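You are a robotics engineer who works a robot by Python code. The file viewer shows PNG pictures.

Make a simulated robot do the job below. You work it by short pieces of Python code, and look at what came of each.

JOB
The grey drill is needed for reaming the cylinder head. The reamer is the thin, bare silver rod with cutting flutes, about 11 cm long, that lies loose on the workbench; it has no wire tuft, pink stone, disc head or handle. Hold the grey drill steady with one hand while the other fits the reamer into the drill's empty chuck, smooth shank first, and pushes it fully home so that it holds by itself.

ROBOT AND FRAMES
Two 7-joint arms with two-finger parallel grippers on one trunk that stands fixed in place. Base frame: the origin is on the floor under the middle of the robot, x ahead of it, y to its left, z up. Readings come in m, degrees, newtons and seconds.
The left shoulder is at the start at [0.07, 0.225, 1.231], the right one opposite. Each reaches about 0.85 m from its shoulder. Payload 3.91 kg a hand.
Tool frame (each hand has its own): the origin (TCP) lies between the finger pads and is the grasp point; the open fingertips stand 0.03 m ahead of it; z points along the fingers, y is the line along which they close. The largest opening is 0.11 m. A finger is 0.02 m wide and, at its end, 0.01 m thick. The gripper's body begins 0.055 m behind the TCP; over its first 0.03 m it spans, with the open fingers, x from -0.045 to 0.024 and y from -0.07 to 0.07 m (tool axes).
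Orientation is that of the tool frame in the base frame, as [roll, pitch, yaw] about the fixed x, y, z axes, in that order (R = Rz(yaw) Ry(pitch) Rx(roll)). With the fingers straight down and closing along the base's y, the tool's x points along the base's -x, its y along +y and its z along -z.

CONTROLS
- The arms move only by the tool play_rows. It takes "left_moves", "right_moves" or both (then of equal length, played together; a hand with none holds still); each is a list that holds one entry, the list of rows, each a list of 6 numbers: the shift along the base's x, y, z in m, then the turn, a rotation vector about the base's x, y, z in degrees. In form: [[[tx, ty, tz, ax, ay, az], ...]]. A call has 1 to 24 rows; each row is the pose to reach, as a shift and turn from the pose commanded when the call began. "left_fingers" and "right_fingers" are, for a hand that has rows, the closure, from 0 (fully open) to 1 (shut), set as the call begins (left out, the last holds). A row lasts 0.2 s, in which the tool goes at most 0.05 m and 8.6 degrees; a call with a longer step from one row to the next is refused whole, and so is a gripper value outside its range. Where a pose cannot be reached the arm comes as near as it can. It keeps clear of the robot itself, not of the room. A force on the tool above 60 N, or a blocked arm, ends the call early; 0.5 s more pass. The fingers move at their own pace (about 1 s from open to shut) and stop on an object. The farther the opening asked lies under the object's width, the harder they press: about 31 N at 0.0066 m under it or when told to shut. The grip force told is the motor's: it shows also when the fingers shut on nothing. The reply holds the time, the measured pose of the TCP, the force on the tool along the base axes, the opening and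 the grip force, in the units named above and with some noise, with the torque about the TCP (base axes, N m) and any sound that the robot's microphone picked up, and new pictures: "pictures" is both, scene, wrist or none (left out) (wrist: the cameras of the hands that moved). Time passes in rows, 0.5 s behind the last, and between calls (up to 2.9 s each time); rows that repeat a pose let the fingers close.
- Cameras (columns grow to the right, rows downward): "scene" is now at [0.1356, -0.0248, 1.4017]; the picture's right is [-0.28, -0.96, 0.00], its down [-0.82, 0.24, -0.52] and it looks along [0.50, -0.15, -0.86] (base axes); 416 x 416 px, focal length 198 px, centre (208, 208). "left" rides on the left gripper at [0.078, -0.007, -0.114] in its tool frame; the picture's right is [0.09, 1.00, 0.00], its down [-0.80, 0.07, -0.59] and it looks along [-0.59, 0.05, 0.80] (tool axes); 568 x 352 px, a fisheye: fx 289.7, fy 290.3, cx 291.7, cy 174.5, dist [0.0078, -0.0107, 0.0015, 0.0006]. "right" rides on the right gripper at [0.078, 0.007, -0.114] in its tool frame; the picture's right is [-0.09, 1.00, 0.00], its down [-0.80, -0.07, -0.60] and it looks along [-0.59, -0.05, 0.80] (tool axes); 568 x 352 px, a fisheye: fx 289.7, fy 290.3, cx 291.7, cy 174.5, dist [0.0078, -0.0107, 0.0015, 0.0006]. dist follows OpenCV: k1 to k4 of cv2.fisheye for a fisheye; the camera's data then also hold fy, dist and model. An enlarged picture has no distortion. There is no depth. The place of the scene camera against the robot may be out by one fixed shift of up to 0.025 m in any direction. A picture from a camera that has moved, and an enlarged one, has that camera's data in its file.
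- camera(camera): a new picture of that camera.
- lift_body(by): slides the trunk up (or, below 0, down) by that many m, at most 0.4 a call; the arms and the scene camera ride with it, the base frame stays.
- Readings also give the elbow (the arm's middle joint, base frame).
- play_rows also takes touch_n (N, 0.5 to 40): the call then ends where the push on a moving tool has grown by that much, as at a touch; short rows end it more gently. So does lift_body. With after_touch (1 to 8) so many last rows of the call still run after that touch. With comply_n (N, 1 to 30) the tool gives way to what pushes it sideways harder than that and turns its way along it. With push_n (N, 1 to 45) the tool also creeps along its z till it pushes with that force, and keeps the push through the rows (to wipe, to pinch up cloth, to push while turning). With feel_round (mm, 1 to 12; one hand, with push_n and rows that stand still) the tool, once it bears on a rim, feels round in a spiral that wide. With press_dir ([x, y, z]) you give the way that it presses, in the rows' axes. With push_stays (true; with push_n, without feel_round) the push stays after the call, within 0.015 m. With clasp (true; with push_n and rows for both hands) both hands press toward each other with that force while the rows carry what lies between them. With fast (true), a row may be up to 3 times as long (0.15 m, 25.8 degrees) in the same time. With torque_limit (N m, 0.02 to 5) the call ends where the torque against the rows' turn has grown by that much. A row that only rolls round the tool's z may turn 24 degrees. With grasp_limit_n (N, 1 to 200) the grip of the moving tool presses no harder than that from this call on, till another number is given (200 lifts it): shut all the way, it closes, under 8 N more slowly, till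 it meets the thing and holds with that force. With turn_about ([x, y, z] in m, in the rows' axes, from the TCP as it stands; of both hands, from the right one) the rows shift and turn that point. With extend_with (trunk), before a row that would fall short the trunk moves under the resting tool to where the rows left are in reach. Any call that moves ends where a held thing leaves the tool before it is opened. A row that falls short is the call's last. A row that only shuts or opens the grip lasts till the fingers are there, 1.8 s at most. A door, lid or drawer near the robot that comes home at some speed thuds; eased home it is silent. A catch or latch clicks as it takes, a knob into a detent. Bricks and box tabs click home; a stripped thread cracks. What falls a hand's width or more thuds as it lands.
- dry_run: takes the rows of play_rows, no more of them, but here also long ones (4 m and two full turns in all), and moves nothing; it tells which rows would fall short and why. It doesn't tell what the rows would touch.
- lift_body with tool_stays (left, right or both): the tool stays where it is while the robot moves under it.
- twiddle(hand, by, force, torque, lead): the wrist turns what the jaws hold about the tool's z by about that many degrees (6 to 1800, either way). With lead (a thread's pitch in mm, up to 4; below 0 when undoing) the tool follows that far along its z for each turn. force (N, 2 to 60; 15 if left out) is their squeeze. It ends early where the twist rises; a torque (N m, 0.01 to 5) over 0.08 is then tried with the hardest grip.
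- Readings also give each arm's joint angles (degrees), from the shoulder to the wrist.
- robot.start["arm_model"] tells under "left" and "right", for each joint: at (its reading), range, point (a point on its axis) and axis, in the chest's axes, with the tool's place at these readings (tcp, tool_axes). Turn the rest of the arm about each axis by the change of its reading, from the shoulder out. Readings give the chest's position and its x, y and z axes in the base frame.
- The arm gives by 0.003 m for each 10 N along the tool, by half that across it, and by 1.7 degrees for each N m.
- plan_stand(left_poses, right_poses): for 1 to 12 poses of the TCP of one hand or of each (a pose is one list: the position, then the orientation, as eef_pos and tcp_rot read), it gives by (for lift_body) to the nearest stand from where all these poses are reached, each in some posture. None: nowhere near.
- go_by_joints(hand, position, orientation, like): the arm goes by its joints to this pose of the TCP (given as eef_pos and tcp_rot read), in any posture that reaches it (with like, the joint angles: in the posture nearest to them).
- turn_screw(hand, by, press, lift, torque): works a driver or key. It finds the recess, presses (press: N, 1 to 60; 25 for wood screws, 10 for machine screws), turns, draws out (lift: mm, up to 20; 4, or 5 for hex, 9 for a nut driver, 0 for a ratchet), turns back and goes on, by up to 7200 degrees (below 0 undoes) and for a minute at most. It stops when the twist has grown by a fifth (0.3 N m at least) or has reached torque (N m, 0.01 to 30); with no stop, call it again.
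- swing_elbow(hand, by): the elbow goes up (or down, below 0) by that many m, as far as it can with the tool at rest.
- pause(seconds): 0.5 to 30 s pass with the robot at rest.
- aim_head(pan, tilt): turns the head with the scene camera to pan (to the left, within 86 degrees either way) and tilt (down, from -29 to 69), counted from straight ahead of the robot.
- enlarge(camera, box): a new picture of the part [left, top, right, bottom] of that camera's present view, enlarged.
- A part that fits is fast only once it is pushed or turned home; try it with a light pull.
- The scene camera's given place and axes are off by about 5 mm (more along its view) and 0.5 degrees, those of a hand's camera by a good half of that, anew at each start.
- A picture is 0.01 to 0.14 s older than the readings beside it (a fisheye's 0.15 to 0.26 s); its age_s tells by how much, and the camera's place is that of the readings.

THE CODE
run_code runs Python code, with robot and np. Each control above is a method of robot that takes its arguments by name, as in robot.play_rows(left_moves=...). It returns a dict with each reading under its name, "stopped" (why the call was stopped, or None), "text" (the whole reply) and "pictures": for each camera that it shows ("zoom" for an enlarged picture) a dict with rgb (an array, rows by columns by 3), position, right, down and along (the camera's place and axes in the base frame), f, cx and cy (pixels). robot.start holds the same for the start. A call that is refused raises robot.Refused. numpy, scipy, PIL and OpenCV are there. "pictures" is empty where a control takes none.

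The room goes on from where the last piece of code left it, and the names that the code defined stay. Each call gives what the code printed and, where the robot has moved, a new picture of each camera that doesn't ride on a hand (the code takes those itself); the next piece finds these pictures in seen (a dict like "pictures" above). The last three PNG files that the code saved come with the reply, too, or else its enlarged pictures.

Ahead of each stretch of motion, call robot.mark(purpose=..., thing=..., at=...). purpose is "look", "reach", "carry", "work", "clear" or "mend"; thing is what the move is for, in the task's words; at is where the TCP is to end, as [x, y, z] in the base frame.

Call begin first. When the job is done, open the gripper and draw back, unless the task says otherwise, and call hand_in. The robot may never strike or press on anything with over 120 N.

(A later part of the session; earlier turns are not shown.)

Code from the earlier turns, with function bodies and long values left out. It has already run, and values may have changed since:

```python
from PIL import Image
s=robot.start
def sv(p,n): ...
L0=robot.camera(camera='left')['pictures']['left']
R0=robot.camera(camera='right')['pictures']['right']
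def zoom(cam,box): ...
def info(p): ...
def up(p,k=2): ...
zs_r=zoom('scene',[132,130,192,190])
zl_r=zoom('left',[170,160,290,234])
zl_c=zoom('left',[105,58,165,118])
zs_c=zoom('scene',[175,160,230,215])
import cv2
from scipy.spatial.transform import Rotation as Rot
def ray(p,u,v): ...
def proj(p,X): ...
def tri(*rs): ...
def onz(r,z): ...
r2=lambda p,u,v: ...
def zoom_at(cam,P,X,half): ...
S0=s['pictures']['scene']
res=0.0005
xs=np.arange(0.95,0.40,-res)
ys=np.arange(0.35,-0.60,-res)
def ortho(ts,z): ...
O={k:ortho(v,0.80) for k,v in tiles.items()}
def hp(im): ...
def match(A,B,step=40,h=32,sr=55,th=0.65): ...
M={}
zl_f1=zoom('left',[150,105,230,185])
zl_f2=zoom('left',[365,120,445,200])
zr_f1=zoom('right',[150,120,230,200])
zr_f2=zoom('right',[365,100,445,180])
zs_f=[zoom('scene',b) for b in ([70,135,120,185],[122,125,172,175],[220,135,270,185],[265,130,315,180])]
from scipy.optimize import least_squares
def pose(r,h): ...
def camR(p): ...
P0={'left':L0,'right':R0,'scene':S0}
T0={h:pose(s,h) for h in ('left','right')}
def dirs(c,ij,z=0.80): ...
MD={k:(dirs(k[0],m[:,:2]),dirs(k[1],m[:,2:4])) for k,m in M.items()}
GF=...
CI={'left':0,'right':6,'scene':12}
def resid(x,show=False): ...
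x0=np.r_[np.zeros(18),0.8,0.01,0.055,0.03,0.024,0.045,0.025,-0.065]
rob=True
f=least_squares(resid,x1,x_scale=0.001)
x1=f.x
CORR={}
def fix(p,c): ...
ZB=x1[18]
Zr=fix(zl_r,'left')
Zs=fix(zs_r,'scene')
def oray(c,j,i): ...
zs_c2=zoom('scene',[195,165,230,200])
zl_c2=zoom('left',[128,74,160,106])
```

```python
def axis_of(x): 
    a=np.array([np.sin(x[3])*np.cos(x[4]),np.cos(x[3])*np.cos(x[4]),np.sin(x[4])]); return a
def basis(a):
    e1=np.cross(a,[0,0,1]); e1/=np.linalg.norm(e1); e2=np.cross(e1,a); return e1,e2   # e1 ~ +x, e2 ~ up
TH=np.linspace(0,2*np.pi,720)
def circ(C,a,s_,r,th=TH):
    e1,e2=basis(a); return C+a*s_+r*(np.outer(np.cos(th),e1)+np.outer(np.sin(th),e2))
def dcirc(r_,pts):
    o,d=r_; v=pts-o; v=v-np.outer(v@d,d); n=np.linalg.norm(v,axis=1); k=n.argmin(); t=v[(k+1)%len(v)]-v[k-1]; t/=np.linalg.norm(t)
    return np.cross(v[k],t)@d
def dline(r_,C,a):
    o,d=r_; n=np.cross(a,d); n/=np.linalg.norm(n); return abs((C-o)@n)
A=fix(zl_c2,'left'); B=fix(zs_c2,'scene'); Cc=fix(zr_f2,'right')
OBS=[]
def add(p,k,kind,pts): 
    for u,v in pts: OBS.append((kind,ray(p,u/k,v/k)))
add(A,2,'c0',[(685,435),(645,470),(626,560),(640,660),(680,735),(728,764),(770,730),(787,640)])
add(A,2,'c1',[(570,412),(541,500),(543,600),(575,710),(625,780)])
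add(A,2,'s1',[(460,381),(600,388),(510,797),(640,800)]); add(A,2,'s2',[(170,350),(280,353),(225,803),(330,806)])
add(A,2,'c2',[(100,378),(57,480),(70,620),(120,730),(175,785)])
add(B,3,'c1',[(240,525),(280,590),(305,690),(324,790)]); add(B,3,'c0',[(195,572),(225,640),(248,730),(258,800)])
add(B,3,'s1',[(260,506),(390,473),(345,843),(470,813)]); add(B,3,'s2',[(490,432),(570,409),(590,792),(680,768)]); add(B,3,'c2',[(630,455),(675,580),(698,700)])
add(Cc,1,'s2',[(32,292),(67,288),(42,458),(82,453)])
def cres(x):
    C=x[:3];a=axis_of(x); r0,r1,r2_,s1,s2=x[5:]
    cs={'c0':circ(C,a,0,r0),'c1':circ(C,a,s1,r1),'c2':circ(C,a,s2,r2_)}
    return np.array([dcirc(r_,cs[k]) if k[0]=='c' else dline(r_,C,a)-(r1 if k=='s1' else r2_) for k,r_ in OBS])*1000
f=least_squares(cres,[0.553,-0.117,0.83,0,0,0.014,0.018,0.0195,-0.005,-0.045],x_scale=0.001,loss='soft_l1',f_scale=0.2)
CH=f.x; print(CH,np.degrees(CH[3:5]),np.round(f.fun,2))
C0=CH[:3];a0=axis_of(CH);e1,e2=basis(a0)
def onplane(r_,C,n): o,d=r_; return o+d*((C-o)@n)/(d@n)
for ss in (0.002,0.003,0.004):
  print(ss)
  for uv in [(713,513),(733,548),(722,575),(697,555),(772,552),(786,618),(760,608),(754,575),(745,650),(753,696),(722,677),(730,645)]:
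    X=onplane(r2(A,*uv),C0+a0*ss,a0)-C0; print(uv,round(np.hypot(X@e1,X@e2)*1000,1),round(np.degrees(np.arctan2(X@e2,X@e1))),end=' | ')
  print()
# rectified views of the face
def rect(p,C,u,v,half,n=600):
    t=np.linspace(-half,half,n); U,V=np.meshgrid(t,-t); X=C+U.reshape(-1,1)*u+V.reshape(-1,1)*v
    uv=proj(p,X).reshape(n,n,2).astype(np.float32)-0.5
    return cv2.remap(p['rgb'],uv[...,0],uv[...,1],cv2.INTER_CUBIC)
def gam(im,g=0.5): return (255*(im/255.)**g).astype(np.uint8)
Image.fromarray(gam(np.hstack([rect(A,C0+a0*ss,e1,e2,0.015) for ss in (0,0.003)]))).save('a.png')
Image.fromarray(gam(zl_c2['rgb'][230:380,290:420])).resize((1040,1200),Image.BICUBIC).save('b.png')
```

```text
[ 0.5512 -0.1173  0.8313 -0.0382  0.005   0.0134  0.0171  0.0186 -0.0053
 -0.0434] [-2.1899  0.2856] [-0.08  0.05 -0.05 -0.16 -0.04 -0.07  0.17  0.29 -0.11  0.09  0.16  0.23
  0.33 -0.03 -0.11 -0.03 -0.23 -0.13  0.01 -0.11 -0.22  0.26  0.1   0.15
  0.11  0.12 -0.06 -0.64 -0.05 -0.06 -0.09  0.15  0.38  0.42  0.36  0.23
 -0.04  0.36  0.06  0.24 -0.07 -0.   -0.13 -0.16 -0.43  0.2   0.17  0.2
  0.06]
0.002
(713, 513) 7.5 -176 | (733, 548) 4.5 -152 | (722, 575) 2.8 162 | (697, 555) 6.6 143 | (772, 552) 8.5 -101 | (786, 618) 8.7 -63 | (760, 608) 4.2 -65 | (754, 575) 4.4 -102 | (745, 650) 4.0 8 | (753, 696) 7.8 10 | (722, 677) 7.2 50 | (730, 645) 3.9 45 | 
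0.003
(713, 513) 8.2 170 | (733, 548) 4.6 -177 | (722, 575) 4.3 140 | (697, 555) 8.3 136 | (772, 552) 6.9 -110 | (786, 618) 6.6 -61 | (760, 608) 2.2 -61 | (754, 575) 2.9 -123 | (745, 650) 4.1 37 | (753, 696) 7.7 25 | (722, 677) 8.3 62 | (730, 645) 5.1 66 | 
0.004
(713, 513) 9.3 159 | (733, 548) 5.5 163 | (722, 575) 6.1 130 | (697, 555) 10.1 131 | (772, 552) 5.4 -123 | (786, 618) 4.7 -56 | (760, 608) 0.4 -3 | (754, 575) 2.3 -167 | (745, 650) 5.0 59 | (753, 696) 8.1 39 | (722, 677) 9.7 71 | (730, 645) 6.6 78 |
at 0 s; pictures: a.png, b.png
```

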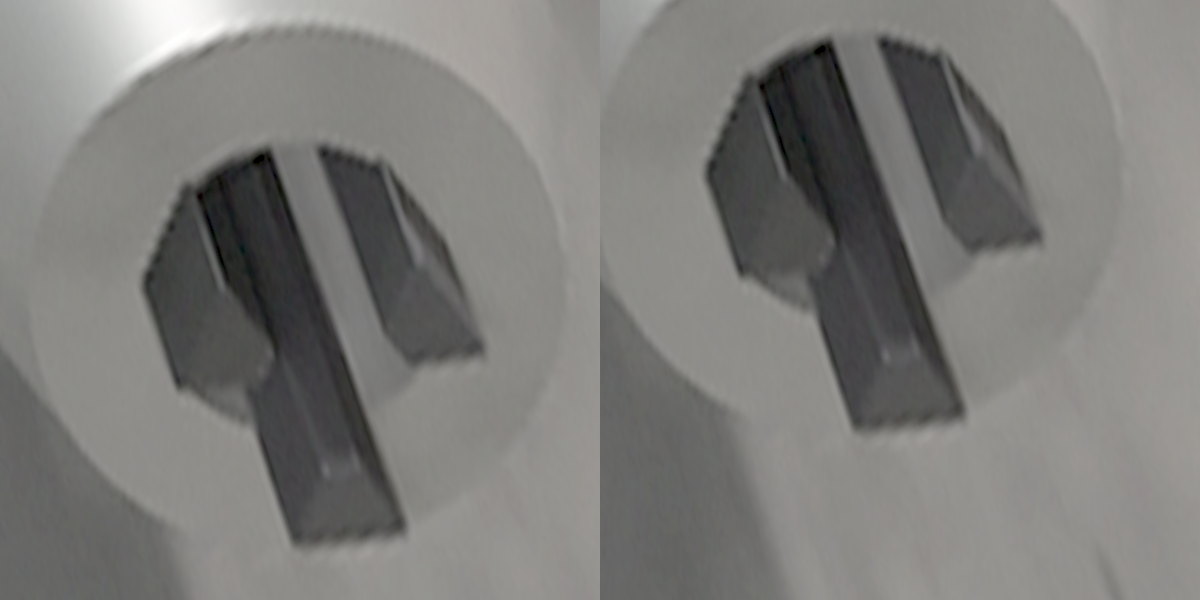

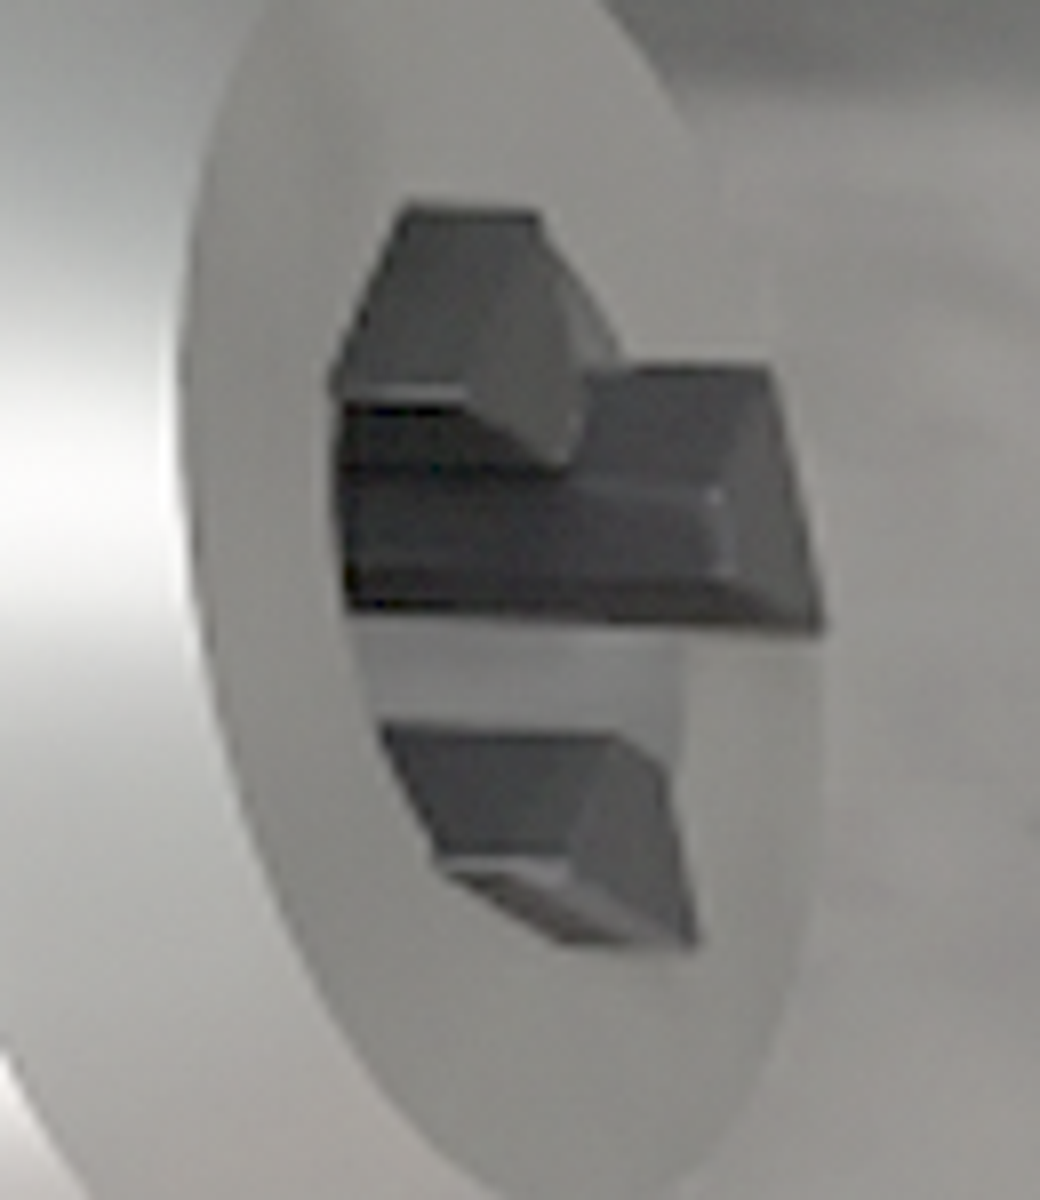

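```python
AM=s['arm_model']
CH_P=np.array(s['chest position']); CH_R=np.array(s['chest axes']).T
def fk(h,q,dz=0,pts=False):
    m=AM[h]; R=np.eye(3); t=np.zeros(3); P=[]
    for i in range(7):
        p=np.array(m['point'][i]); a=np.array(m['axis'][i]); a=a/np.linalg.norm(a)
        P.append(CH_P+[0,0,dz]+CH_R@(R@p+t))
        Ri=Rot.from_rotvec(a*np.radians(q[i]-m['at'][i])).as_matrix()
        t=R@(p-Ri@p)+t; R=R@Ri
    X=CH_P+[0,0,dz]+CH_R@(R@np.array(m['tcp'])+t); Rt=CH_R@R@np.array(m['tool_axes']).T
    return (X,Rt,np.array(P)) if pts else (X,Rt)
def ik(h,X,R,q0,dz=0,w=0.002):
    lo,hi=np.array(AM[h]['range']).T; q0=np.clip(q0,lo+0.5,hi-0.5)
    def r(q):
        x,Rt=fk(h,q,dz); return np.r_[(x-X)*1000,np.degrees(Rot.from_matrix(Rt@R.T).as_rotvec())*3,(q-q0)*w]
    f=least_squares(r,q0,bounds=(lo,hi),max_nfev=60); return f.x,np.linalg.norm(f.fun[:6])
def eul(R): return Rot.from_matrix(R).as_euler('xyz',degrees=True)
def unit(v): v=np.array(v,float); return v/np.linalg.norm(v)
def frame(z,x): z=unit(z); x=unit(x-z*(np.dot(x,z))); return np.stack([x,np.cross(z,x),z],1)
HEX=np.array([0.7847,0.0487,0.8027]); TIP=np.array([0.7475,-0.0595,0.8022]); U=unit((HEX-TIP)*[1,1,0]); UP=np.array([0,0,1.])
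def pick_pose(d,t,sg):
    t=np.radians(t); z=U*np.sin(t)-UP*np.cos(t); xu=U*np.cos(t)+UP*np.sin(t)
    corner=HEX-U*d; corner[2]=ZB
    return corner+0.01*xu-0.03*z, frame(z,sg*xu)
for h in ('left','right'):
    X,R=pick_pose(0.09,0,1); print(h,robot.plan_stand(**{h+'_poses':[list(X)+list(eul(R))]})['text'])
for d in (0.06,0.1):
  for t in (25,30,35,40,45,50):
    for sg in (1,-1):
        X,R=pick_pose(d,t,sg)
        print(d,t,sg,robot.plan_stand(right_poses=[list(X)+list(eul(R))])['text'])
```

```text
left by: None
right by: None
0.06 25 1 by: None
0.06 25 -1 by: None
0.06 30 1 by: None
0.06 30 -1 by: None
0.06 35 1 by: None
0.06 35 -1 by: None
0.06 40 1 by: None
0.06 40 -1 by: None
0.06 45 1 by: None
0.06 45 -1 by: None
0.06 50 1 by: None
0.06 50 -1 by: None
0.1 25 1 by: None
0.1 25 -1 by: None
0.1 30 1 by: None
0.1 30 -1 by: None
0.1 35 1 by: None
0.1 35 -1 by: None
0.1 40 1 by: None
0.1 40 -1 by: None
0.1 45 1 by: None
0.1 45 -1 by: None
0.1 50 1 by: None
0.1 50 -1 by: None
at 0 s; pictures: scene
```

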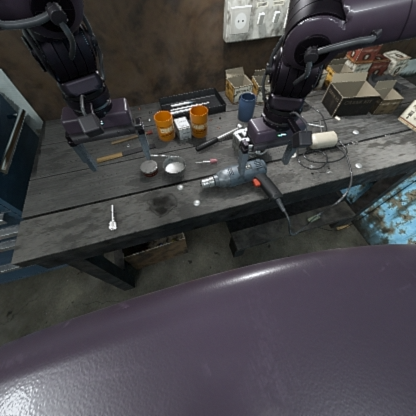

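```python
rng=np.random.default_rng(0)
def ik_all(h,X,R,dz,n=12):
    lo,hi=np.array(AM[h]['range']).T; out=[]
    for k in range(n):
        q0=np.array(AM[h]['at']) if k==0 else lo+(hi-lo)*rng.random(7)
        q,e=ik(h,X,R,q0,dz); out.append((e,q))
    out.sort(key=lambda a:a[0]); return out
import time
t0=time.time()
for d,t in ((0.1,30),(0.1,40),(0.1,50),(0.06,50)):
    for sg in (1,-1):
        X,R=pick_pose(d,t,sg); o=ik_all('right',X,R,-0.2,6)
        print(d,t,sg,X,[(round(e,1),np.round(q).tolist()) for e,q in o[:3]])
print(time.time()-t0)
cur={h:pose(s,h) for h in ('left','right')}
def row(h,X,R,frm=None):
    p,Q=frm or cur[h]; return list(X-p)+list(np.degrees(Rot.from_matrix(R@Q.T).as_rotvec()))
X,R=pick_pose(0.1,45,-1)
print(robot.dry_run(right_moves=[[row('right',X,R)]])['text'])
print(robot.dry_run(right_moves=[[row('right',X+[0,0,0.22],R)]])['text'])
X,R=pick_pose(0.067,0,1)
print(robot.dry_run(left_moves=[[row('left',X,R)]])['text'])
print(robot.dry_run(left_moves=[[row('left',X+[0,0,0.2],R)]])['text'])
```

```text
0.1 30 1 [ 0.7501 -0.0519  0.8305] [(np.float64(0.0), [96.0, -3.0, -146.0, 18.0, -14.0, 66.0, -81.0]), (np.float64(0.0), [89.0, -9.0, -147.0, 2.0, -21.0, 73.0, -88.0]), (np.float64(26.3), [95.0, -6.0, 147.0, 12.0, 67.0, 25.0, 3.0])]
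0.1 30 -1 [ 0.7501 -0.0519  0.8305] [(np.float64(0.0), [85.0, -5.0, 22.0, 2.0, -21.0, -75.0, -49.0]), (np.float64(0.0), [85.0, -11.0, 32.0, 6.0, 23.0, -77.0, -89.0]), (np.float64(0.0), [94.0, -5.0, -144.0, 13.0, -20.0, 67.0, 93.0])]
0.1 40 1 [ 0.7484 -0.0569  0.8289] [(np.float64(0.0), [78.0, -3.0, 27.0, 10.0, -42.0, -72.0, 145.0]), (np.float64(0.0), [96.0, 5.0, -127.0, 27.0, -27.0, 56.0, -99.0]), (np.float64(8.8), [85.0, -2.0, -147.0, 2.0, 21.0, 72.0, -56.0])]
0.1 40 -1 [ 0.7484 -0.0569  0.8289] [(np.float64(0.0), [98.0, 7.0, -135.0, 32.0, -12.0, 56.0, 94.0]), (np.float64(0.0), [72.0, -9.0, 34.0, 25.0, -31.0, -82.0, -46.0]), (np.float64(20.3), [91.0, -2.0, 140.0, 6.0, 70.0, 10.0, -172.0])]
0.1 50 1 [ 0.7468 -0.0615  0.8264] [(np.float64(0.0), [79.0, 2.0, 28.0, 2.0, -51.0, -61.0, 148.0]), (np.float64(0.0), [96.0, 14.0, -127.0, 39.0, -7.0, 51.0, -88.0]), (np.float64(0.0), [71.0, -6.0, 40.0, 22.0, -45.0, -76.0, 141.0])]
0.1 50 -1 [ 0.7468 -0.0615  0.8264] [(np.float64(0.0), [89.0, 6.0, -101.0, 18.0, -48.0, 49.0, 52.0]), (np.float64(0.0), [90.0, 9.0, -103.0, 25.0, -43.0, 49.0, 58.0]), (np.float64(84.7), [-66.0, 147.0, 44.0, 80.0, -2.0, 23.0, 96.0])]
0.06 50 1 [ 0.7598 -0.0237  0.8264] [(np.float64(0.0), [85.0, -8.0, 61.0, 2.0, 30.0, -65.0, 71.0]), (np.float64(0.0), [75.0, -7.0, 39.0, 13.0, -30.0, -70.0, 130.0]), (np.float64(0.0), [75.0, -8.0, 40.0, 15.0, -29.0, -71.0, 129.0])]
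0.06 50 -1 [ 0.7598 -0.0237  0.8264] [(np.float64(0.0), [85.0, -8.0, 61.0, 2.0, 31.0, -65.0, -109.0]), (np.float64(0.0), [90.0, 2.0, -116.0, 19.0, -26.0, 55.0, 76.0]), (np.float64(110.0), [-66.0, 147.0, 46.0, 82.0, -3.0, 19.0, 96.0])]
2.703467845916748
right hand would fall short: row 1 (row 1: joint 1, 2 at its end (1 is at the shoulder); short by 0.213 m and 40.0 degrees; the last pose is in reach with the trunk moved by -0.1 m; with extend_with the robot looks for a place from which the rows are in reach)
right hand would fall short: row 1 (row 1: joint 1, 2 at its end (1 is at the shoulder); short by 0.122 m and 27.0 degrees; another posture of the arm reaches the last pose; with extend_with the robot looks for a place from which the rows are in reach)
left hand would fall short: row 1 (row 1: joint 3 at its end (1 is at the shoulder); short by 0.162 m and 47.0 degrees; no clear posture reaches the last pose from here; with extend_with the robot looks for a place from which the rows are in reach)
left hand would fall short: row 1 (row 1: joint 3 at its end (1 is at the shoulder); short by 0.129 m and 49.0 degrees; no clear posture reaches the last pose from here; with extend_with the robot looks for a place from which the rows are in reach)
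at 0 s; pictures: scene
```

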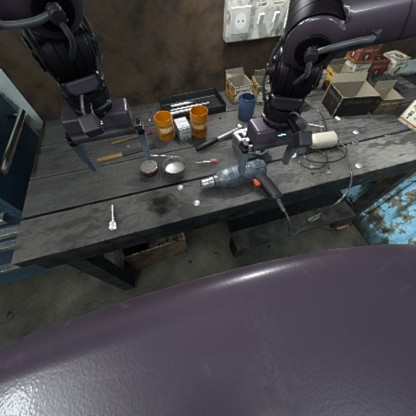

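```python
for d in (0.06,0.095):
  for t in (30,35,40,45,50,55):
    for sg in (1,-1):
        X,R=pick_pose(d,t,sg)
        a=robot.dry_run(right_moves=[[row('right',X,R)]])['text']
        print(d,t,sg,a.split(';')[2:3],robot.plan_stand(right_poses=[list(X)+list(eul(R))])['text'])
Xd=np.array([0.556,-0.25,0.842]); Rd=frame(-UP,-a0)
print(robot.plan_stand(right_poses=[list(Xd)+list(eul(Rd))])['text'])
N=np.cross(U,UP)
for rho in (20,25,30,35,40,45):
    z=N*np.sin(np.radians(rho))-UP*np.cos(np.radians(rho)); X=HEX-U*0.067-0.03*z; R=frame(z,U)
    print('left',rho,robot.dry_run(left_moves=[[row('left',X,R)]])['text'].split(';')[1:3],robot.plan_stand(left_poses=[list(X)+list(eul(R))])['text'])
z=zoom('left',[198,170,268,228]); up(z).save('a.png'); zl_r2=z
```

```text
0.06 30 1 [' no clear posture reaches the last pose from here'] by: None
0.06 30 -1 [' no clear posture reaches the last pose from here'] by: None
0.06 35 1 [' no clear posture reaches the last pose from here'] by: None
0.06 35 -1 [' no clear posture reaches the last pose from here'] by: None
0.06 40 1 [' the last pose is in reach with the trunk moved by -0.2 m'] by: None
0.06 40 -1 [' the last pose is in reach with the trunk moved by -0.2 m'] by: None
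0.06 45 1 [' the last pose is in reach with the trunk moved by -0.15 m'] by: None
0.06 45 -1 [' the last pose is in reach with the trunk moved by -0.15 m'] by: None
0.06 50 1 [' the last pose is in reach with the trunk moved by -0.15 m'] by: None
0.06 50 -1 [' the last pose is in reach with the trunk moved by -0.15 m'] by: None
0.06 55 1 [' the last pose is in reach with the trunk moved by -0.15 m'] by: None
0.06 55 -1 [' the last pose is in reach with the trunk moved by -0.15 m'] by: None
0.095 30 1 [' the last pose is in reach with the trunk moved by -0.15 m'] by: None
0.095 30 -1 [' the last pose is in reach with the trunk moved by -0.15 m'] by: None
0.095 35 1 [' the last pose is in reach with the trunk moved by -0.15 m'] by: None
0.095 35 -1 [' the last pose is in reach with the trunk moved by -0.15 m'] by: None
0.095 40 1 [' the last pose is in reach with the trunk moved by -0.1 m'] by: None
0.095 40 -1 [' the last pose is in reach with the trunk moved by -0.1 m'] by: None
0.095 45 1 [' the last pose is in reach with the trunk moved by -0.1 m'] by: None
0.095 45 -1 [' the last pose is in reach with the trunk moved by -0.1 m'] by: None
0.095 50 1 [' the last pose is in reach with the trunk moved by -0.1 m'] by: None
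0.095 50 -1 [' the last pose is in reach with the trunk moved by -0.1 m'] by: None
0.095 55 1 [' the last pose is in reach with the trunk moved by -0.1 m'] by: -0.3
0.095 55 -1 [' the last pose is in reach with the trunk moved by -0.1 m'] by: -0.3
by: 0.0
left 20 [' short by 0.066 m and 20.0 degrees', ' the last pose is in reach with the trunk moved by -0.15 m'] by: None
left 25 [' short by 0.04 m and 12.0 degrees', ' the last pose is in reach with the trunk moved by -0.05 m'] by: None
left 30 [' short by 0.016 m and 5.0 degrees', ' the last pose is in reach with the trunk moved by -0.05 m'] by: -0.2
left 35 [] by: -0.2
left 40 [] by: -0.2
left 45 [] by: -0.2
at 0 s; pictures: scene, a.png
```

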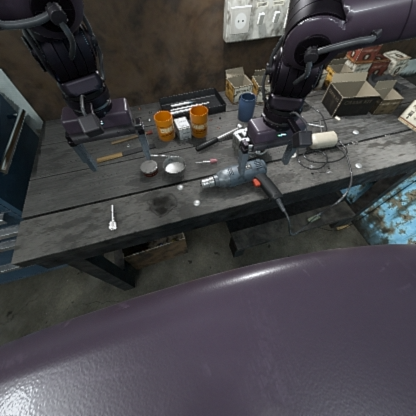

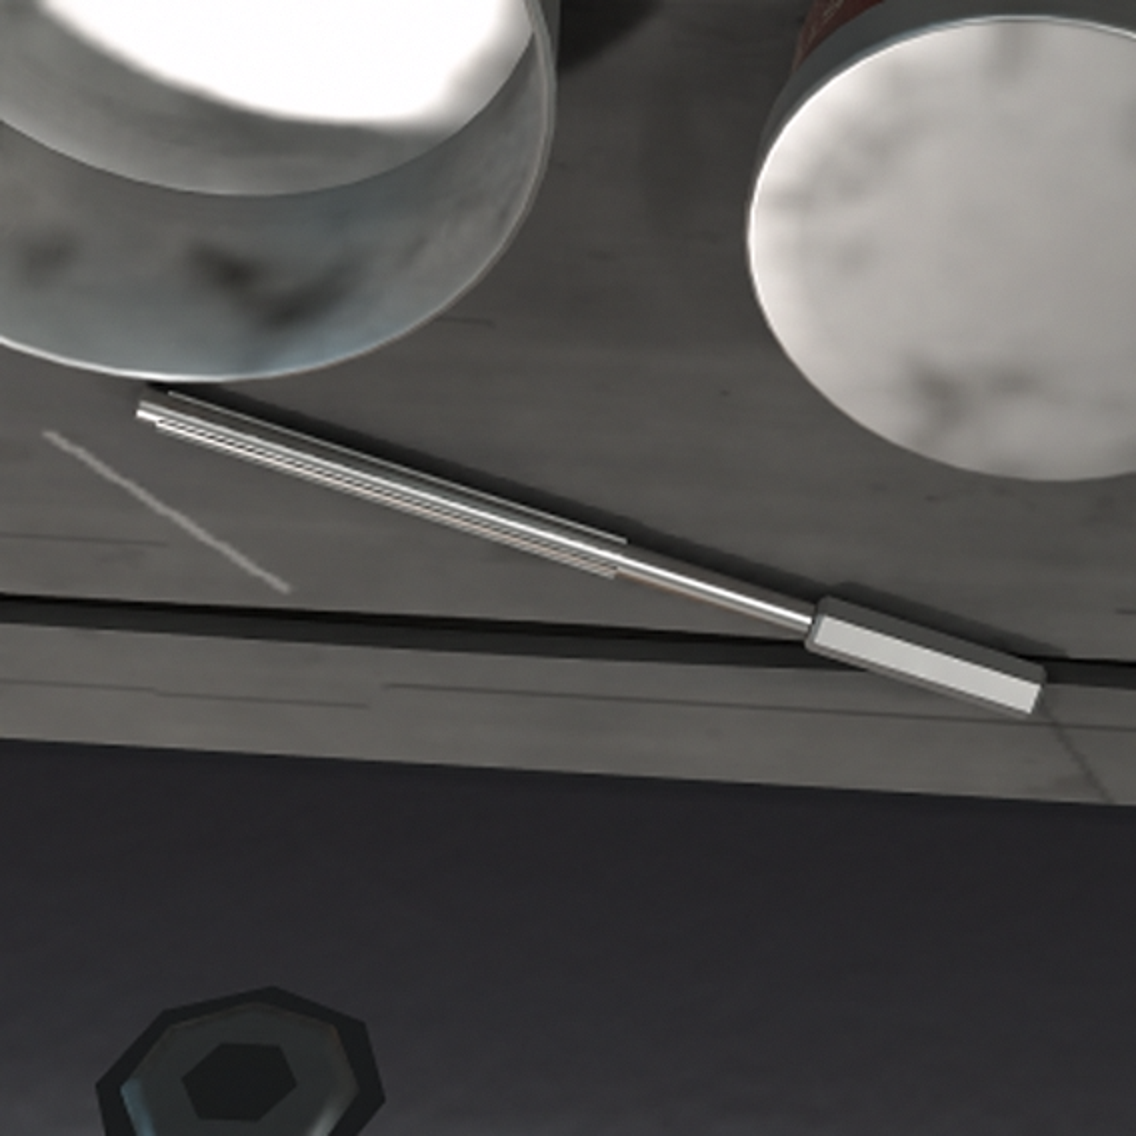

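```python
DZ=-0.2
XP,RP=pick_pose(0.102,33,-1); print(XP,eul(RP))
qp,e=ik('right',XP,RP,np.array([96,3,-120,27,-22,58,80.]),DZ); print(np.round(qp),e)
XPRE=XP-0.085*RP[:,2]
qpre,e=ik('right',XPRE,RP,qp,DZ); print(XPRE,np.round(qpre),e); print(fk('right',qpre,DZ,True)[2])
q0=np.array(AM['right']['at'])
for u in np.linspace(0,1,9):
    X,R,P=fk('right',q0+(qpre-q0)*u,0,True); print(round(u,2),X,R[:,2],P[3])
def interp(A_,B_,u):
    rv=Rot.from_matrix(B_[1]@A_[1].T).as_rotvec(); return A_[0]+(B_[0]-A_[0])*u, Rot.from_rotvec(rv*u).as_matrix()@A_[1]
def follow(h,q,A_,B_,dz,n=10):
    for u in np.linspace(0,1,n+1)[1:]:
        q,e=ik(h,*interp(A_,B_,u),q,dz)
        if e>0.5: print('  short',u,e)
    print(h,np.round(q),'elbow',fk(h,q,dz,True)[2][3],'turn',np.degrees(Rot.from_matrix(B_[1]@A_[1].T).magnitude())); return q
def hand_over(H,hd,p,roll):
    Q=Rot.from_euler('xyz',[roll,p,hd],degrees=True).as_matrix(); r=Q[:,0]; w=Q[:,1]
    t=np.radians(33); RR=frame(np.sin(t)*r+np.cos(t)*w,-r); XR=H-RR@[0.0085,0,0.0278]
    t=np.radians(30); RL=frame(np.sin(t)*r-np.cos(t)*w,r); XL=H+0.035*r-RL@[0,0,0.015]
    return (XR,RR),(XL,RL)
HR,HL=hand_over(np.array([0.56,-0.02,0.96]),5,45,-10)
q=follow('right',qpre,(XPRE,RP),HR,DZ); q=follow('right',q,HR,(Xd+[0,0,0.09],Rd),DZ); q=follow('right',q,(Xd+[0,0,0.09],Rd),(Xd,Rd),DZ)
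LS=(cur['left'][0]+[0,0,DZ],cur['left'][1])
q=follow('left',np.array(AM['left']['at']),LS,HL,DZ)
RI=frame(-a0*0.5-UP*0.866,-a0); XI=C0+a0*0.05-RI@[0,0,0.015]
q=follow('left',q,HL,(XI,RI),DZ)
```

```text
[ 0.749  -0.0553  0.8301] [-180.       33.     -108.9734]
[  96.   -2. -137.   19.  -26.   63.   86.] 0.0005110319405268923
[ 0.7339 -0.0991  0.9014] [ 105.    5. -130.   27.  -45.   62.   70.] 0.00040337384319513324
[[ 0.0694 -0.1545  1.0298]
 [ 0.0693 -0.2245  1.0298]
 [ 0.1556 -0.2327  1.0538]
 [ 0.362  -0.2365  1.0978]
 [ 0.6413 -0.1767  1.1025]
 [ 0.7002 -0.197   1.0607]
 [ 0.7099 -0.1686  1.0146]]
0.0 [ 0.4173 -0.2498  1.0409] [ 0.0032 -0.0002 -1.    ] [ 0.2103 -0.4413  1.3833]
0.12 [ 0.4487 -0.362   1.0595] [ 0.1183  0.216  -0.9692] [ 0.1343 -0.4923  1.3502]
0.25 [ 0.4542 -0.4299  1.0278] [ 0.2567  0.4562 -0.8521] [ 0.0915 -0.5202  1.2794]
0.38 [ 0.4714 -0.4253  0.9617] [ 0.3374  0.663  -0.6683] [ 0.0976 -0.5221  1.1973]
0.5 [ 0.5108 -0.3529  0.9027] [ 0.3095  0.8131 -0.4931] [ 0.1499 -0.498   1.1344]
0.62 [ 0.5582 -0.2497  0.8788] [ 0.1846  0.8928 -0.411 ] [ 0.2288 -0.4515  1.1138]
0.75 [ 0.6066 -0.1627  0.8943] [ 0.0407  0.8792 -0.4748] [ 0.3061 -0.388   1.1426]
0.88 [ 0.6672 -0.1171  0.9584] [ 0.0036  0.7501 -0.6614] [ 0.3557 -0.3142  1.2112]
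1.0 [ 0.7339 -0.0991  1.1014] [ 0.1771  0.5151 -0.8387] [ 0.362  -0.2365  1.2978]
  short 1.0 30.181610317025335
right [ 58.  27. -22.  85. -84.   5. 172.] elbow [ 0.3078 -0.3563  0.9026] turn 125.29746030358656
right [ 140.   23. -147.   82.  -65.   49.   45.] elbow [ 0.2624 -0.3294  1.2351] turn 148.33609548356938
right [ 131.   27. -146.   86.  -58.   38.   50.] elbow [ 0.2861 -0.3483  1.1974] turn 0.0
left [ 108.   47. -118.  110.    3.   -2.   52.] elbow [0.2794 0.4322 1.0897] turn 120.83946439984456
left [ 129.    3. -147.   86.    2.   38.  -69.] elbow [0.3134 0.2288 1.2055] turn 157.2796943183797
at 0 s; pictures: none, as the robot has not moved
```

```python
robot.mark(purpose='reach',thing='reamer',at=[float(v) for v in XP])
try:
    r=robot.go_by_joints(hand='right',position=[float(v) for v in XPRE-[0,0,DZ]],orientation=[float(v) for v in eul(RP)],like=[102,8,-122,32,-35,56,72])
    print(r['text'])
except robot.Refused as ex: print('refused',ex)
```

```text
t: 6.7
left_eef_pos: [0.4961, 0.0808, 1.0819]
left_tcp_rot: [179.8, -0.1, -180.0]
left_ft_force: [-0.1, 0.1, -0.4]
left_torque: [0.01, 0.0, 0.02]
left_opening: 0.11
left_grip_force: 0.1
left_joint angles: [118.3, 22.0, -106.3, 92.5, -83.9, 25.7, 158.0]
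left_elbow: [0.324, 0.3202, 1.3593]
right_eef_pos: [0.7336, -0.0992, 1.1022]
right_tcp_rot: [180.0, 32.8, -108.9]
right_ft_force: [-0.7, 0.6, 0.0]
right_torque: [0.0, -0.02, -0.01]
right_opening: 0.11
right_grip_force: 0.0
right_joint angles: [108.0, 8.4, -128.1, 33.5, -44.5, 58.6, 71.6]
right_elbow: [0.3575, -0.2534, 1.3091]
trunk travel left (down, up): [-0.726, 0.214]
chest position: [0.0067, -0.001, 1.2297]
chest axes: [[1.0, 0.0, -0.0052], [0.0, 1.0, 0.0003], [0.0052, -0.0003, 1.0]]
head pan, tilt: [-16.5, 58.6]
at 7 s; pictures: scene
```

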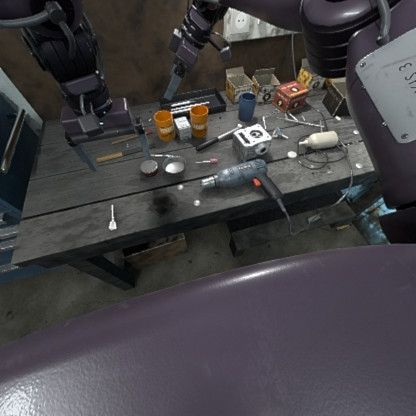

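```python
R1=robot.camera(camera='right')['pictures']['right']; r1=r
Rf=fix(R1,'right')
z=zoom_at('right',Rf,(HEX+TIP)/2,60); zr1=z
def draw(p,pts,k=2,col=(255,0,0)):
    im=np.array(up(p,k))
    for u,v in proj(p,np.array(pts)): cv2.circle(im,(int(round(u*k)),int(round(v*k))),2,col,-1)
    return Image.fromarray(im)
draw(Rf,[HEX,TIP]).save('a.png'); print(proj(Rf,np.array([HEX,TIP])))
X,R=pose(r,'right'); print(R.T@(R1['position']-X),R.T@camR(R1))
zs_d=zoom('scene',[190,125,300,235]); up(zs_d).save('b.png')
```

```text
[[289.4331  19.1856]
 [281.8085 -47.5141]]
[ 0.0764  0.0065 -0.113 ] [[-0.0871 -0.7989 -0.5951]
 [ 0.9962 -0.0701 -0.0517]
 [-0.0004 -0.5973  0.802 ]]
at 7 s; pictures: a.png, b.png
```

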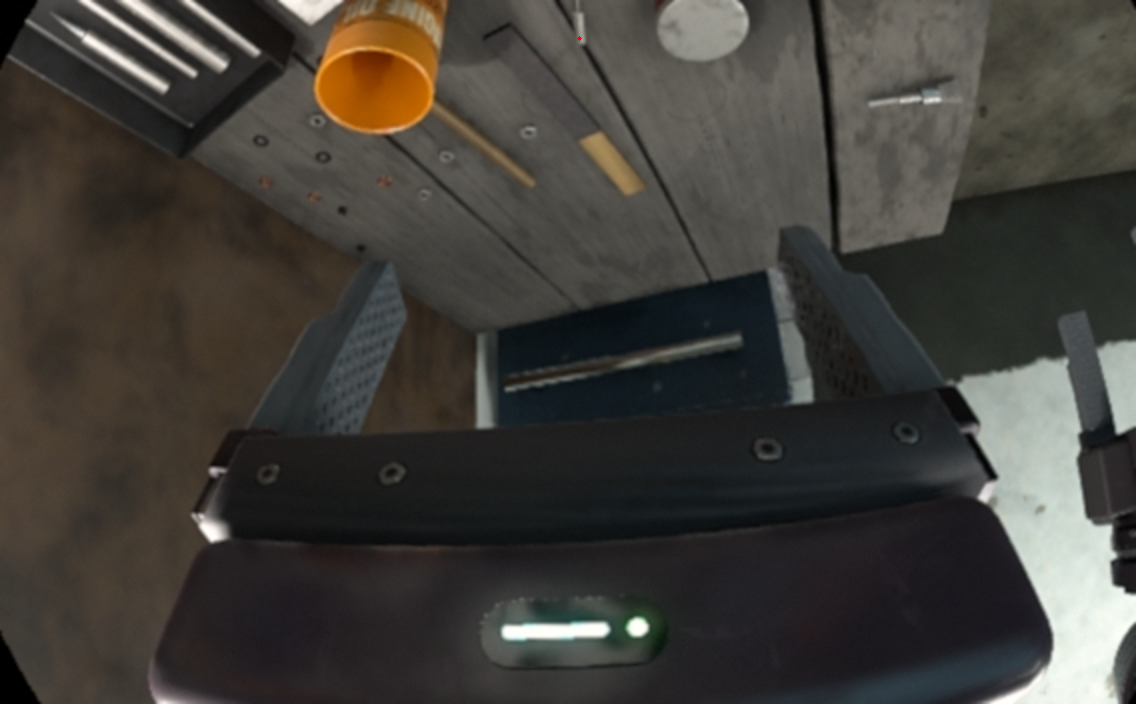

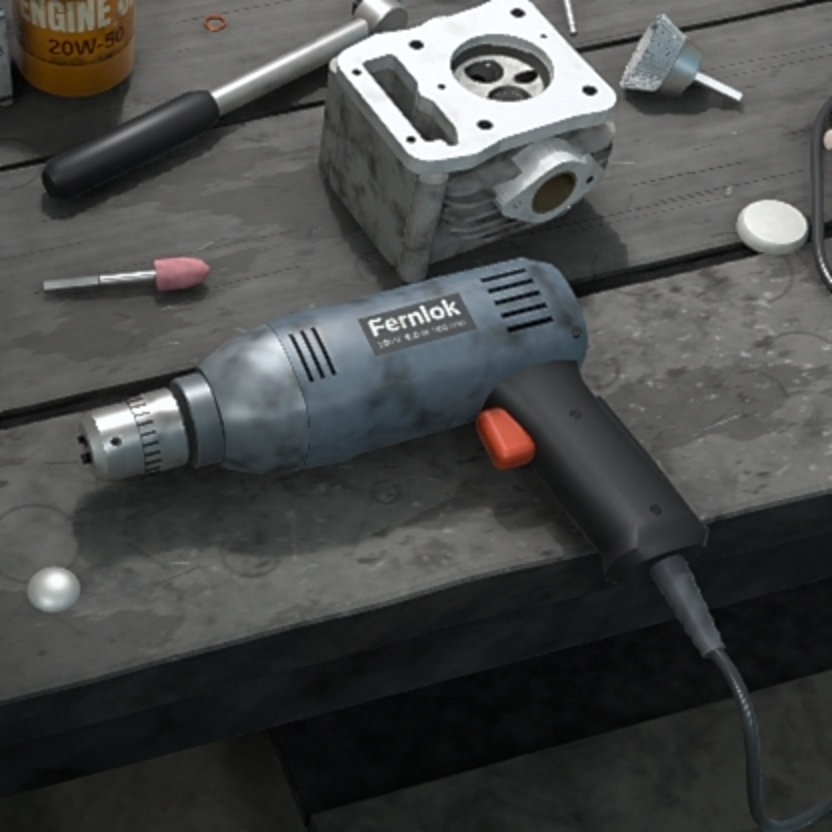

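```python
r=robot.lift_body(by=DZ); print(r['text'])
LOG={'left':[],'right':[]}
def cam(h,r):
    P=robot.camera(camera=h)['pictures'][h]; X,R=pose(r,h)
    LOG[h].append((R.T@(P['position']-X),R.T@camR(P))); return P
for h in T0: LOG[h].append((T0[h][1].T@(P0[h]['position']-T0[h][0]),T0[h][1].T@camR(P0[h])))
X,R=pose(r1,'right'); LOG['right'].append((R.T@(R1['position']-X),R.T@camR(R1)))
R2=cam('right',r); L2=cam('left',r); r2_=r
Rf=fix(R2,'right'); draw(Rf,[HEX,TIP]).save('a.png')
z=fix(zoom_at('right',Rf,(HEX+TIP)/2,65),'right'); zr2=z; draw(z,[HEX,TIP]).save('b.png')
draw(fix(L2,'left'),[C0]).save('c.png')
print([l[0] for l in LOG['left']],[l[0] for l in LOG['right']])
```

```text
t: 9.7
left_eef_pos: [0.4946, 0.0814, 0.883]
left_tcp_rot: [179.9, -0.1, -180.0]
left_ft_force: [-0.1, -0.2, 0.3]
left_torque: [0.0, 0.0, 0.0]
left_opening: 0.11
left_grip_force: 0.1
left_joint angles: [118.3, 21.9, -106.3, 92.2, -84.0, 25.7, 157.8]
left_elbow: [0.3236, 0.319, 1.1577]
right_eef_pos: [0.7328, -0.0988, 0.9019]
right_tcp_rot: [180.0, 32.8, -109.0]
right_ft_force: [-0.7, -0.1, -1.1]
right_torque: [-0.03, 0.01, -0.02]
right_opening: 0.11
right_grip_force: 0.1
right_joint angles: [107.9, 8.4, -128.5, 33.4, -44.0, 58.8, 72.0]
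right_elbow: [0.3583, -0.2528, 1.1128]
trunk travel left (down, up): [-0.526, 0.414]
chest position: [0.0061, -0.0013, 1.0315]
chest axes: [[1.0, 0.0, -0.0051], [0.0, 1.0, 0.0001], [0.0051, -0.0001, 1.0]]
head pan, tilt: [-16.5, 58.6]
[array([ 0.0793, -0.0079, -0.114 ]), array([ 0.0772, -0.0068, -0.1137])] [array([ 0.0778,  0.0069, -0.1147]), array([ 0.0764,  0.0065, -0.113 ]), array([ 0.0775,  0.0066, -0.1143])]
at 10 s; pictures: scene, a.png, b.png, c.png
```

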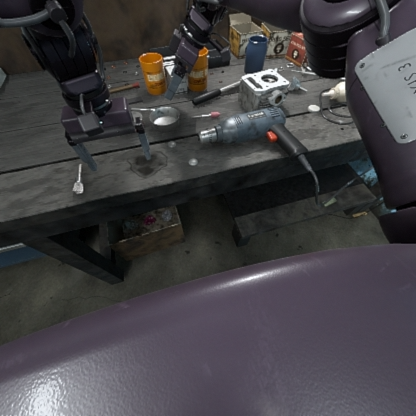

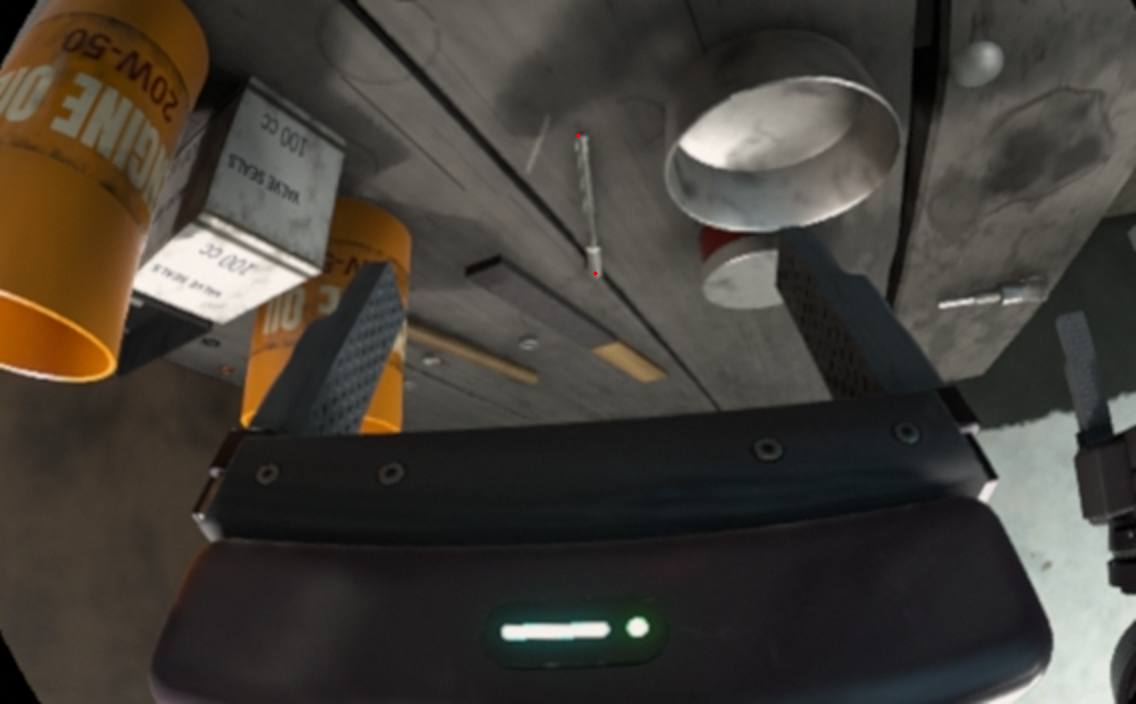

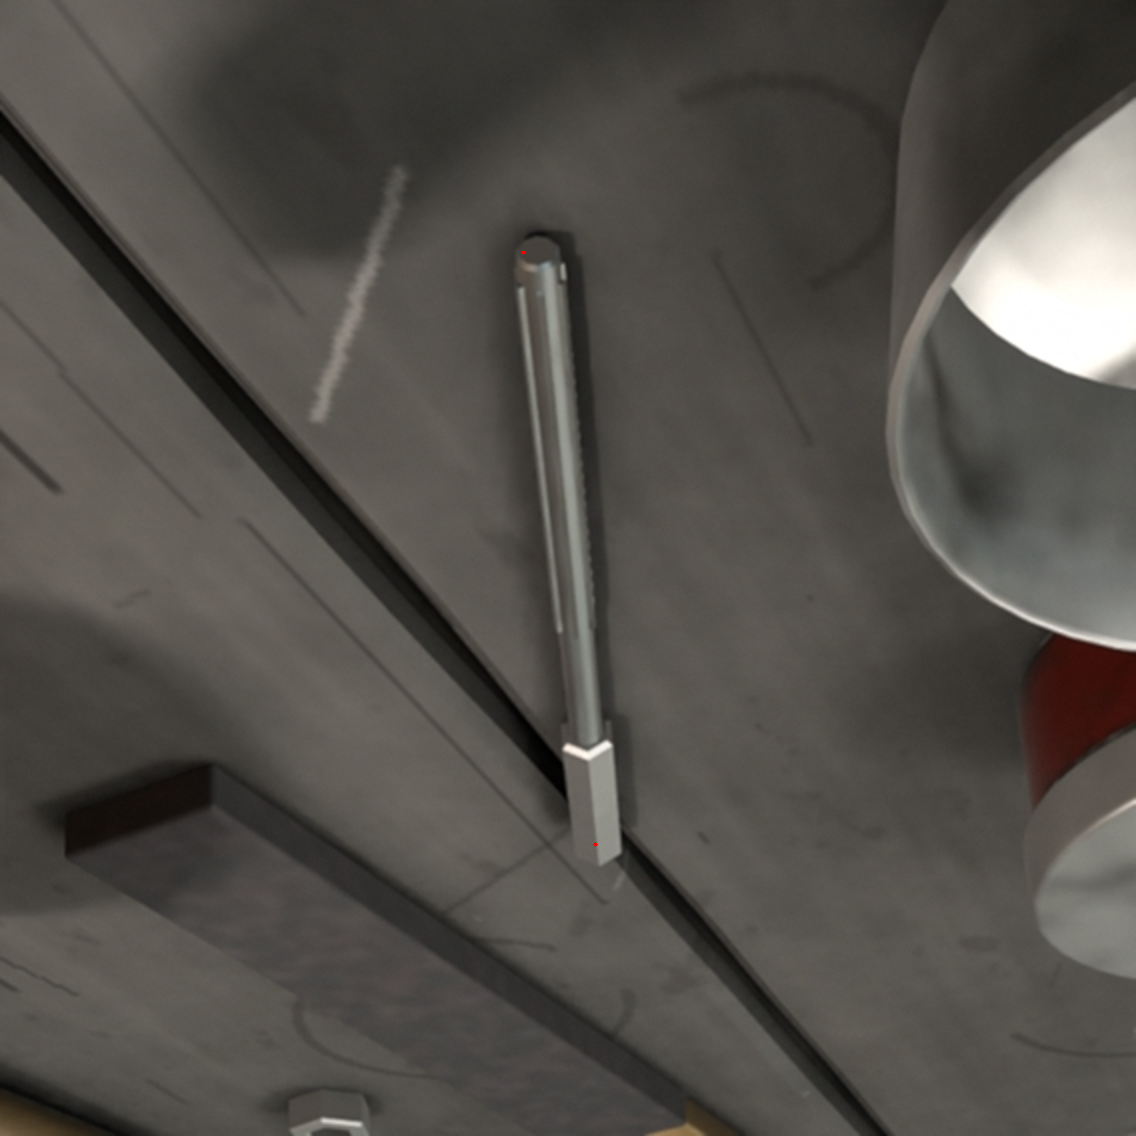

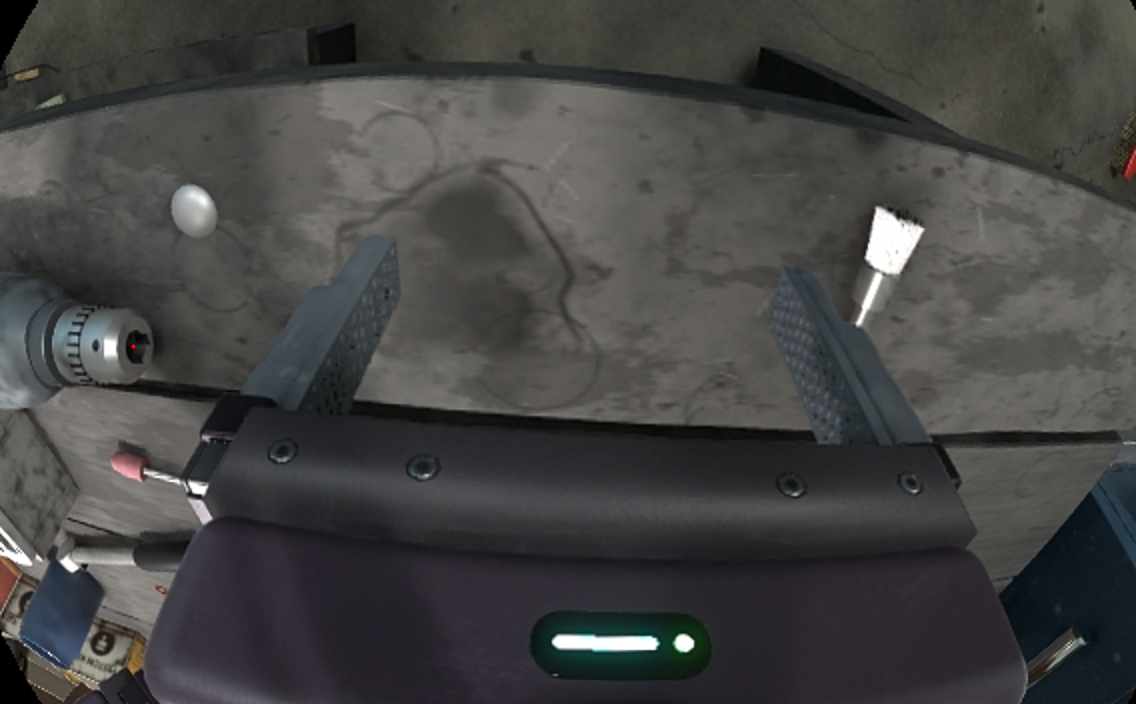

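```python
zl_c3=zoom('left',[25,145,85,205])
T2=onz(r2(zr2,539,252),0.8025); H2=onz(r2(zr2,597,842),0.803); print(T2,H2,np.linalg.norm(H2-T2))
TIP=T2; U=unit((H2-T2)*[1,1,0]); HEX=TIP+U*0.114
XP,RP2=pick_pose(0.102,33,-1)
CMD={'right':(XPRE.copy(),RP.copy()),'left':(np.array([0.4955,0.0808,0.8825]),cur['left'][1])}
RP=RP2
def ease(n): u=np.arange(1,n+1)/n; return u*u*(3-2*u)
def rows_of(h,poses): return [[[float(v) for v in row(h,X,R,CMD[h])] for X,R in poses]]
def line(h,X,R,n,hold=0): return [interp(CMD[h],(X,R),u) for u in ease(n)]+[(X,R)]*hold
def play(left=None,right=None,dry=False,**kw):
    a={}
    if left: a['left_moves']=rows_of('left',left)
    if right: a['right_moves']=rows_of('right',right)
    if dry: return robot.dry_run(**a)['text']
    r=robot.play_rows(**a,**kw)
    for h,p in (('left',left),('right',right)):
        if p: CMD[h]=p[-1] if not r['stopped'] else pose(r,h)
    return r
def brief(r,hs=('left','right')):
    print('t',r['t'],'stopped',r['stopped'],{k:v for k,v in r.items() if 'sound' in k or 'heard' in k})
    for h in hs: print(h,r[h+'_eef_pos'],r[h+'_tcp_rot'],'F',r[h+'_ft_force'],'T',r[h+'_torque'],'open',r[h+'_opening'],r[h+'_grip_force'],'q',r[h+'_joint angles'],'cmd',CMD[h][0])
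p=line('right',XP+[0,0,0.007],RP,8)
d=play(right=p,dry=True); print(d)
if 'short' not in d or 'no row' in d:
    r=play(right=p,right_fingers=0.83); brief(r)
    R3=cam('right',r); Rf=fix(R3,'right')
    z=fix(zoom_at('right',Rf,TIP+U*0.03,50),'right'); zr3=z; draw(z,[HEX,TIP]).save('b.png')
Image.fromarray(gam(np.array(draw(fix(zl_c3,'left'),[C0])),0.7)).save('a.png')
```

```text
[ 0.7461 -0.0592  0.8025] [0.7841 0.0478 0.803 ] 0.1135359484640924
every row is in reach
t 11.8 stopped None {}
left [0.4961, 0.0818, 0.8814] [179.9, -0.1, -180.0] F [-0.9, 0.0, 0.5] T [-0.03, 0.01, -0.01] open 0.11 0.0 q [118.2, 22.0, -106.3, 92.2, -83.9, 25.6, 157.8] cmd [0.4955 0.0808 0.8825]
right [0.748, -0.0542, 0.8377] [-180.0, 33.0, -109.3] F [-0.5, -0.5, -0.7] T [-0.01, 0.0, 0.03] open 0.0191 0.0 q [98.0, -0.3, -130.8, 21.8, -36.9, 58.7, 76.6] cmd [ 0.7474 -0.0554  0.8371]
at 12 s; pictures: scene, b.png, a.png
```

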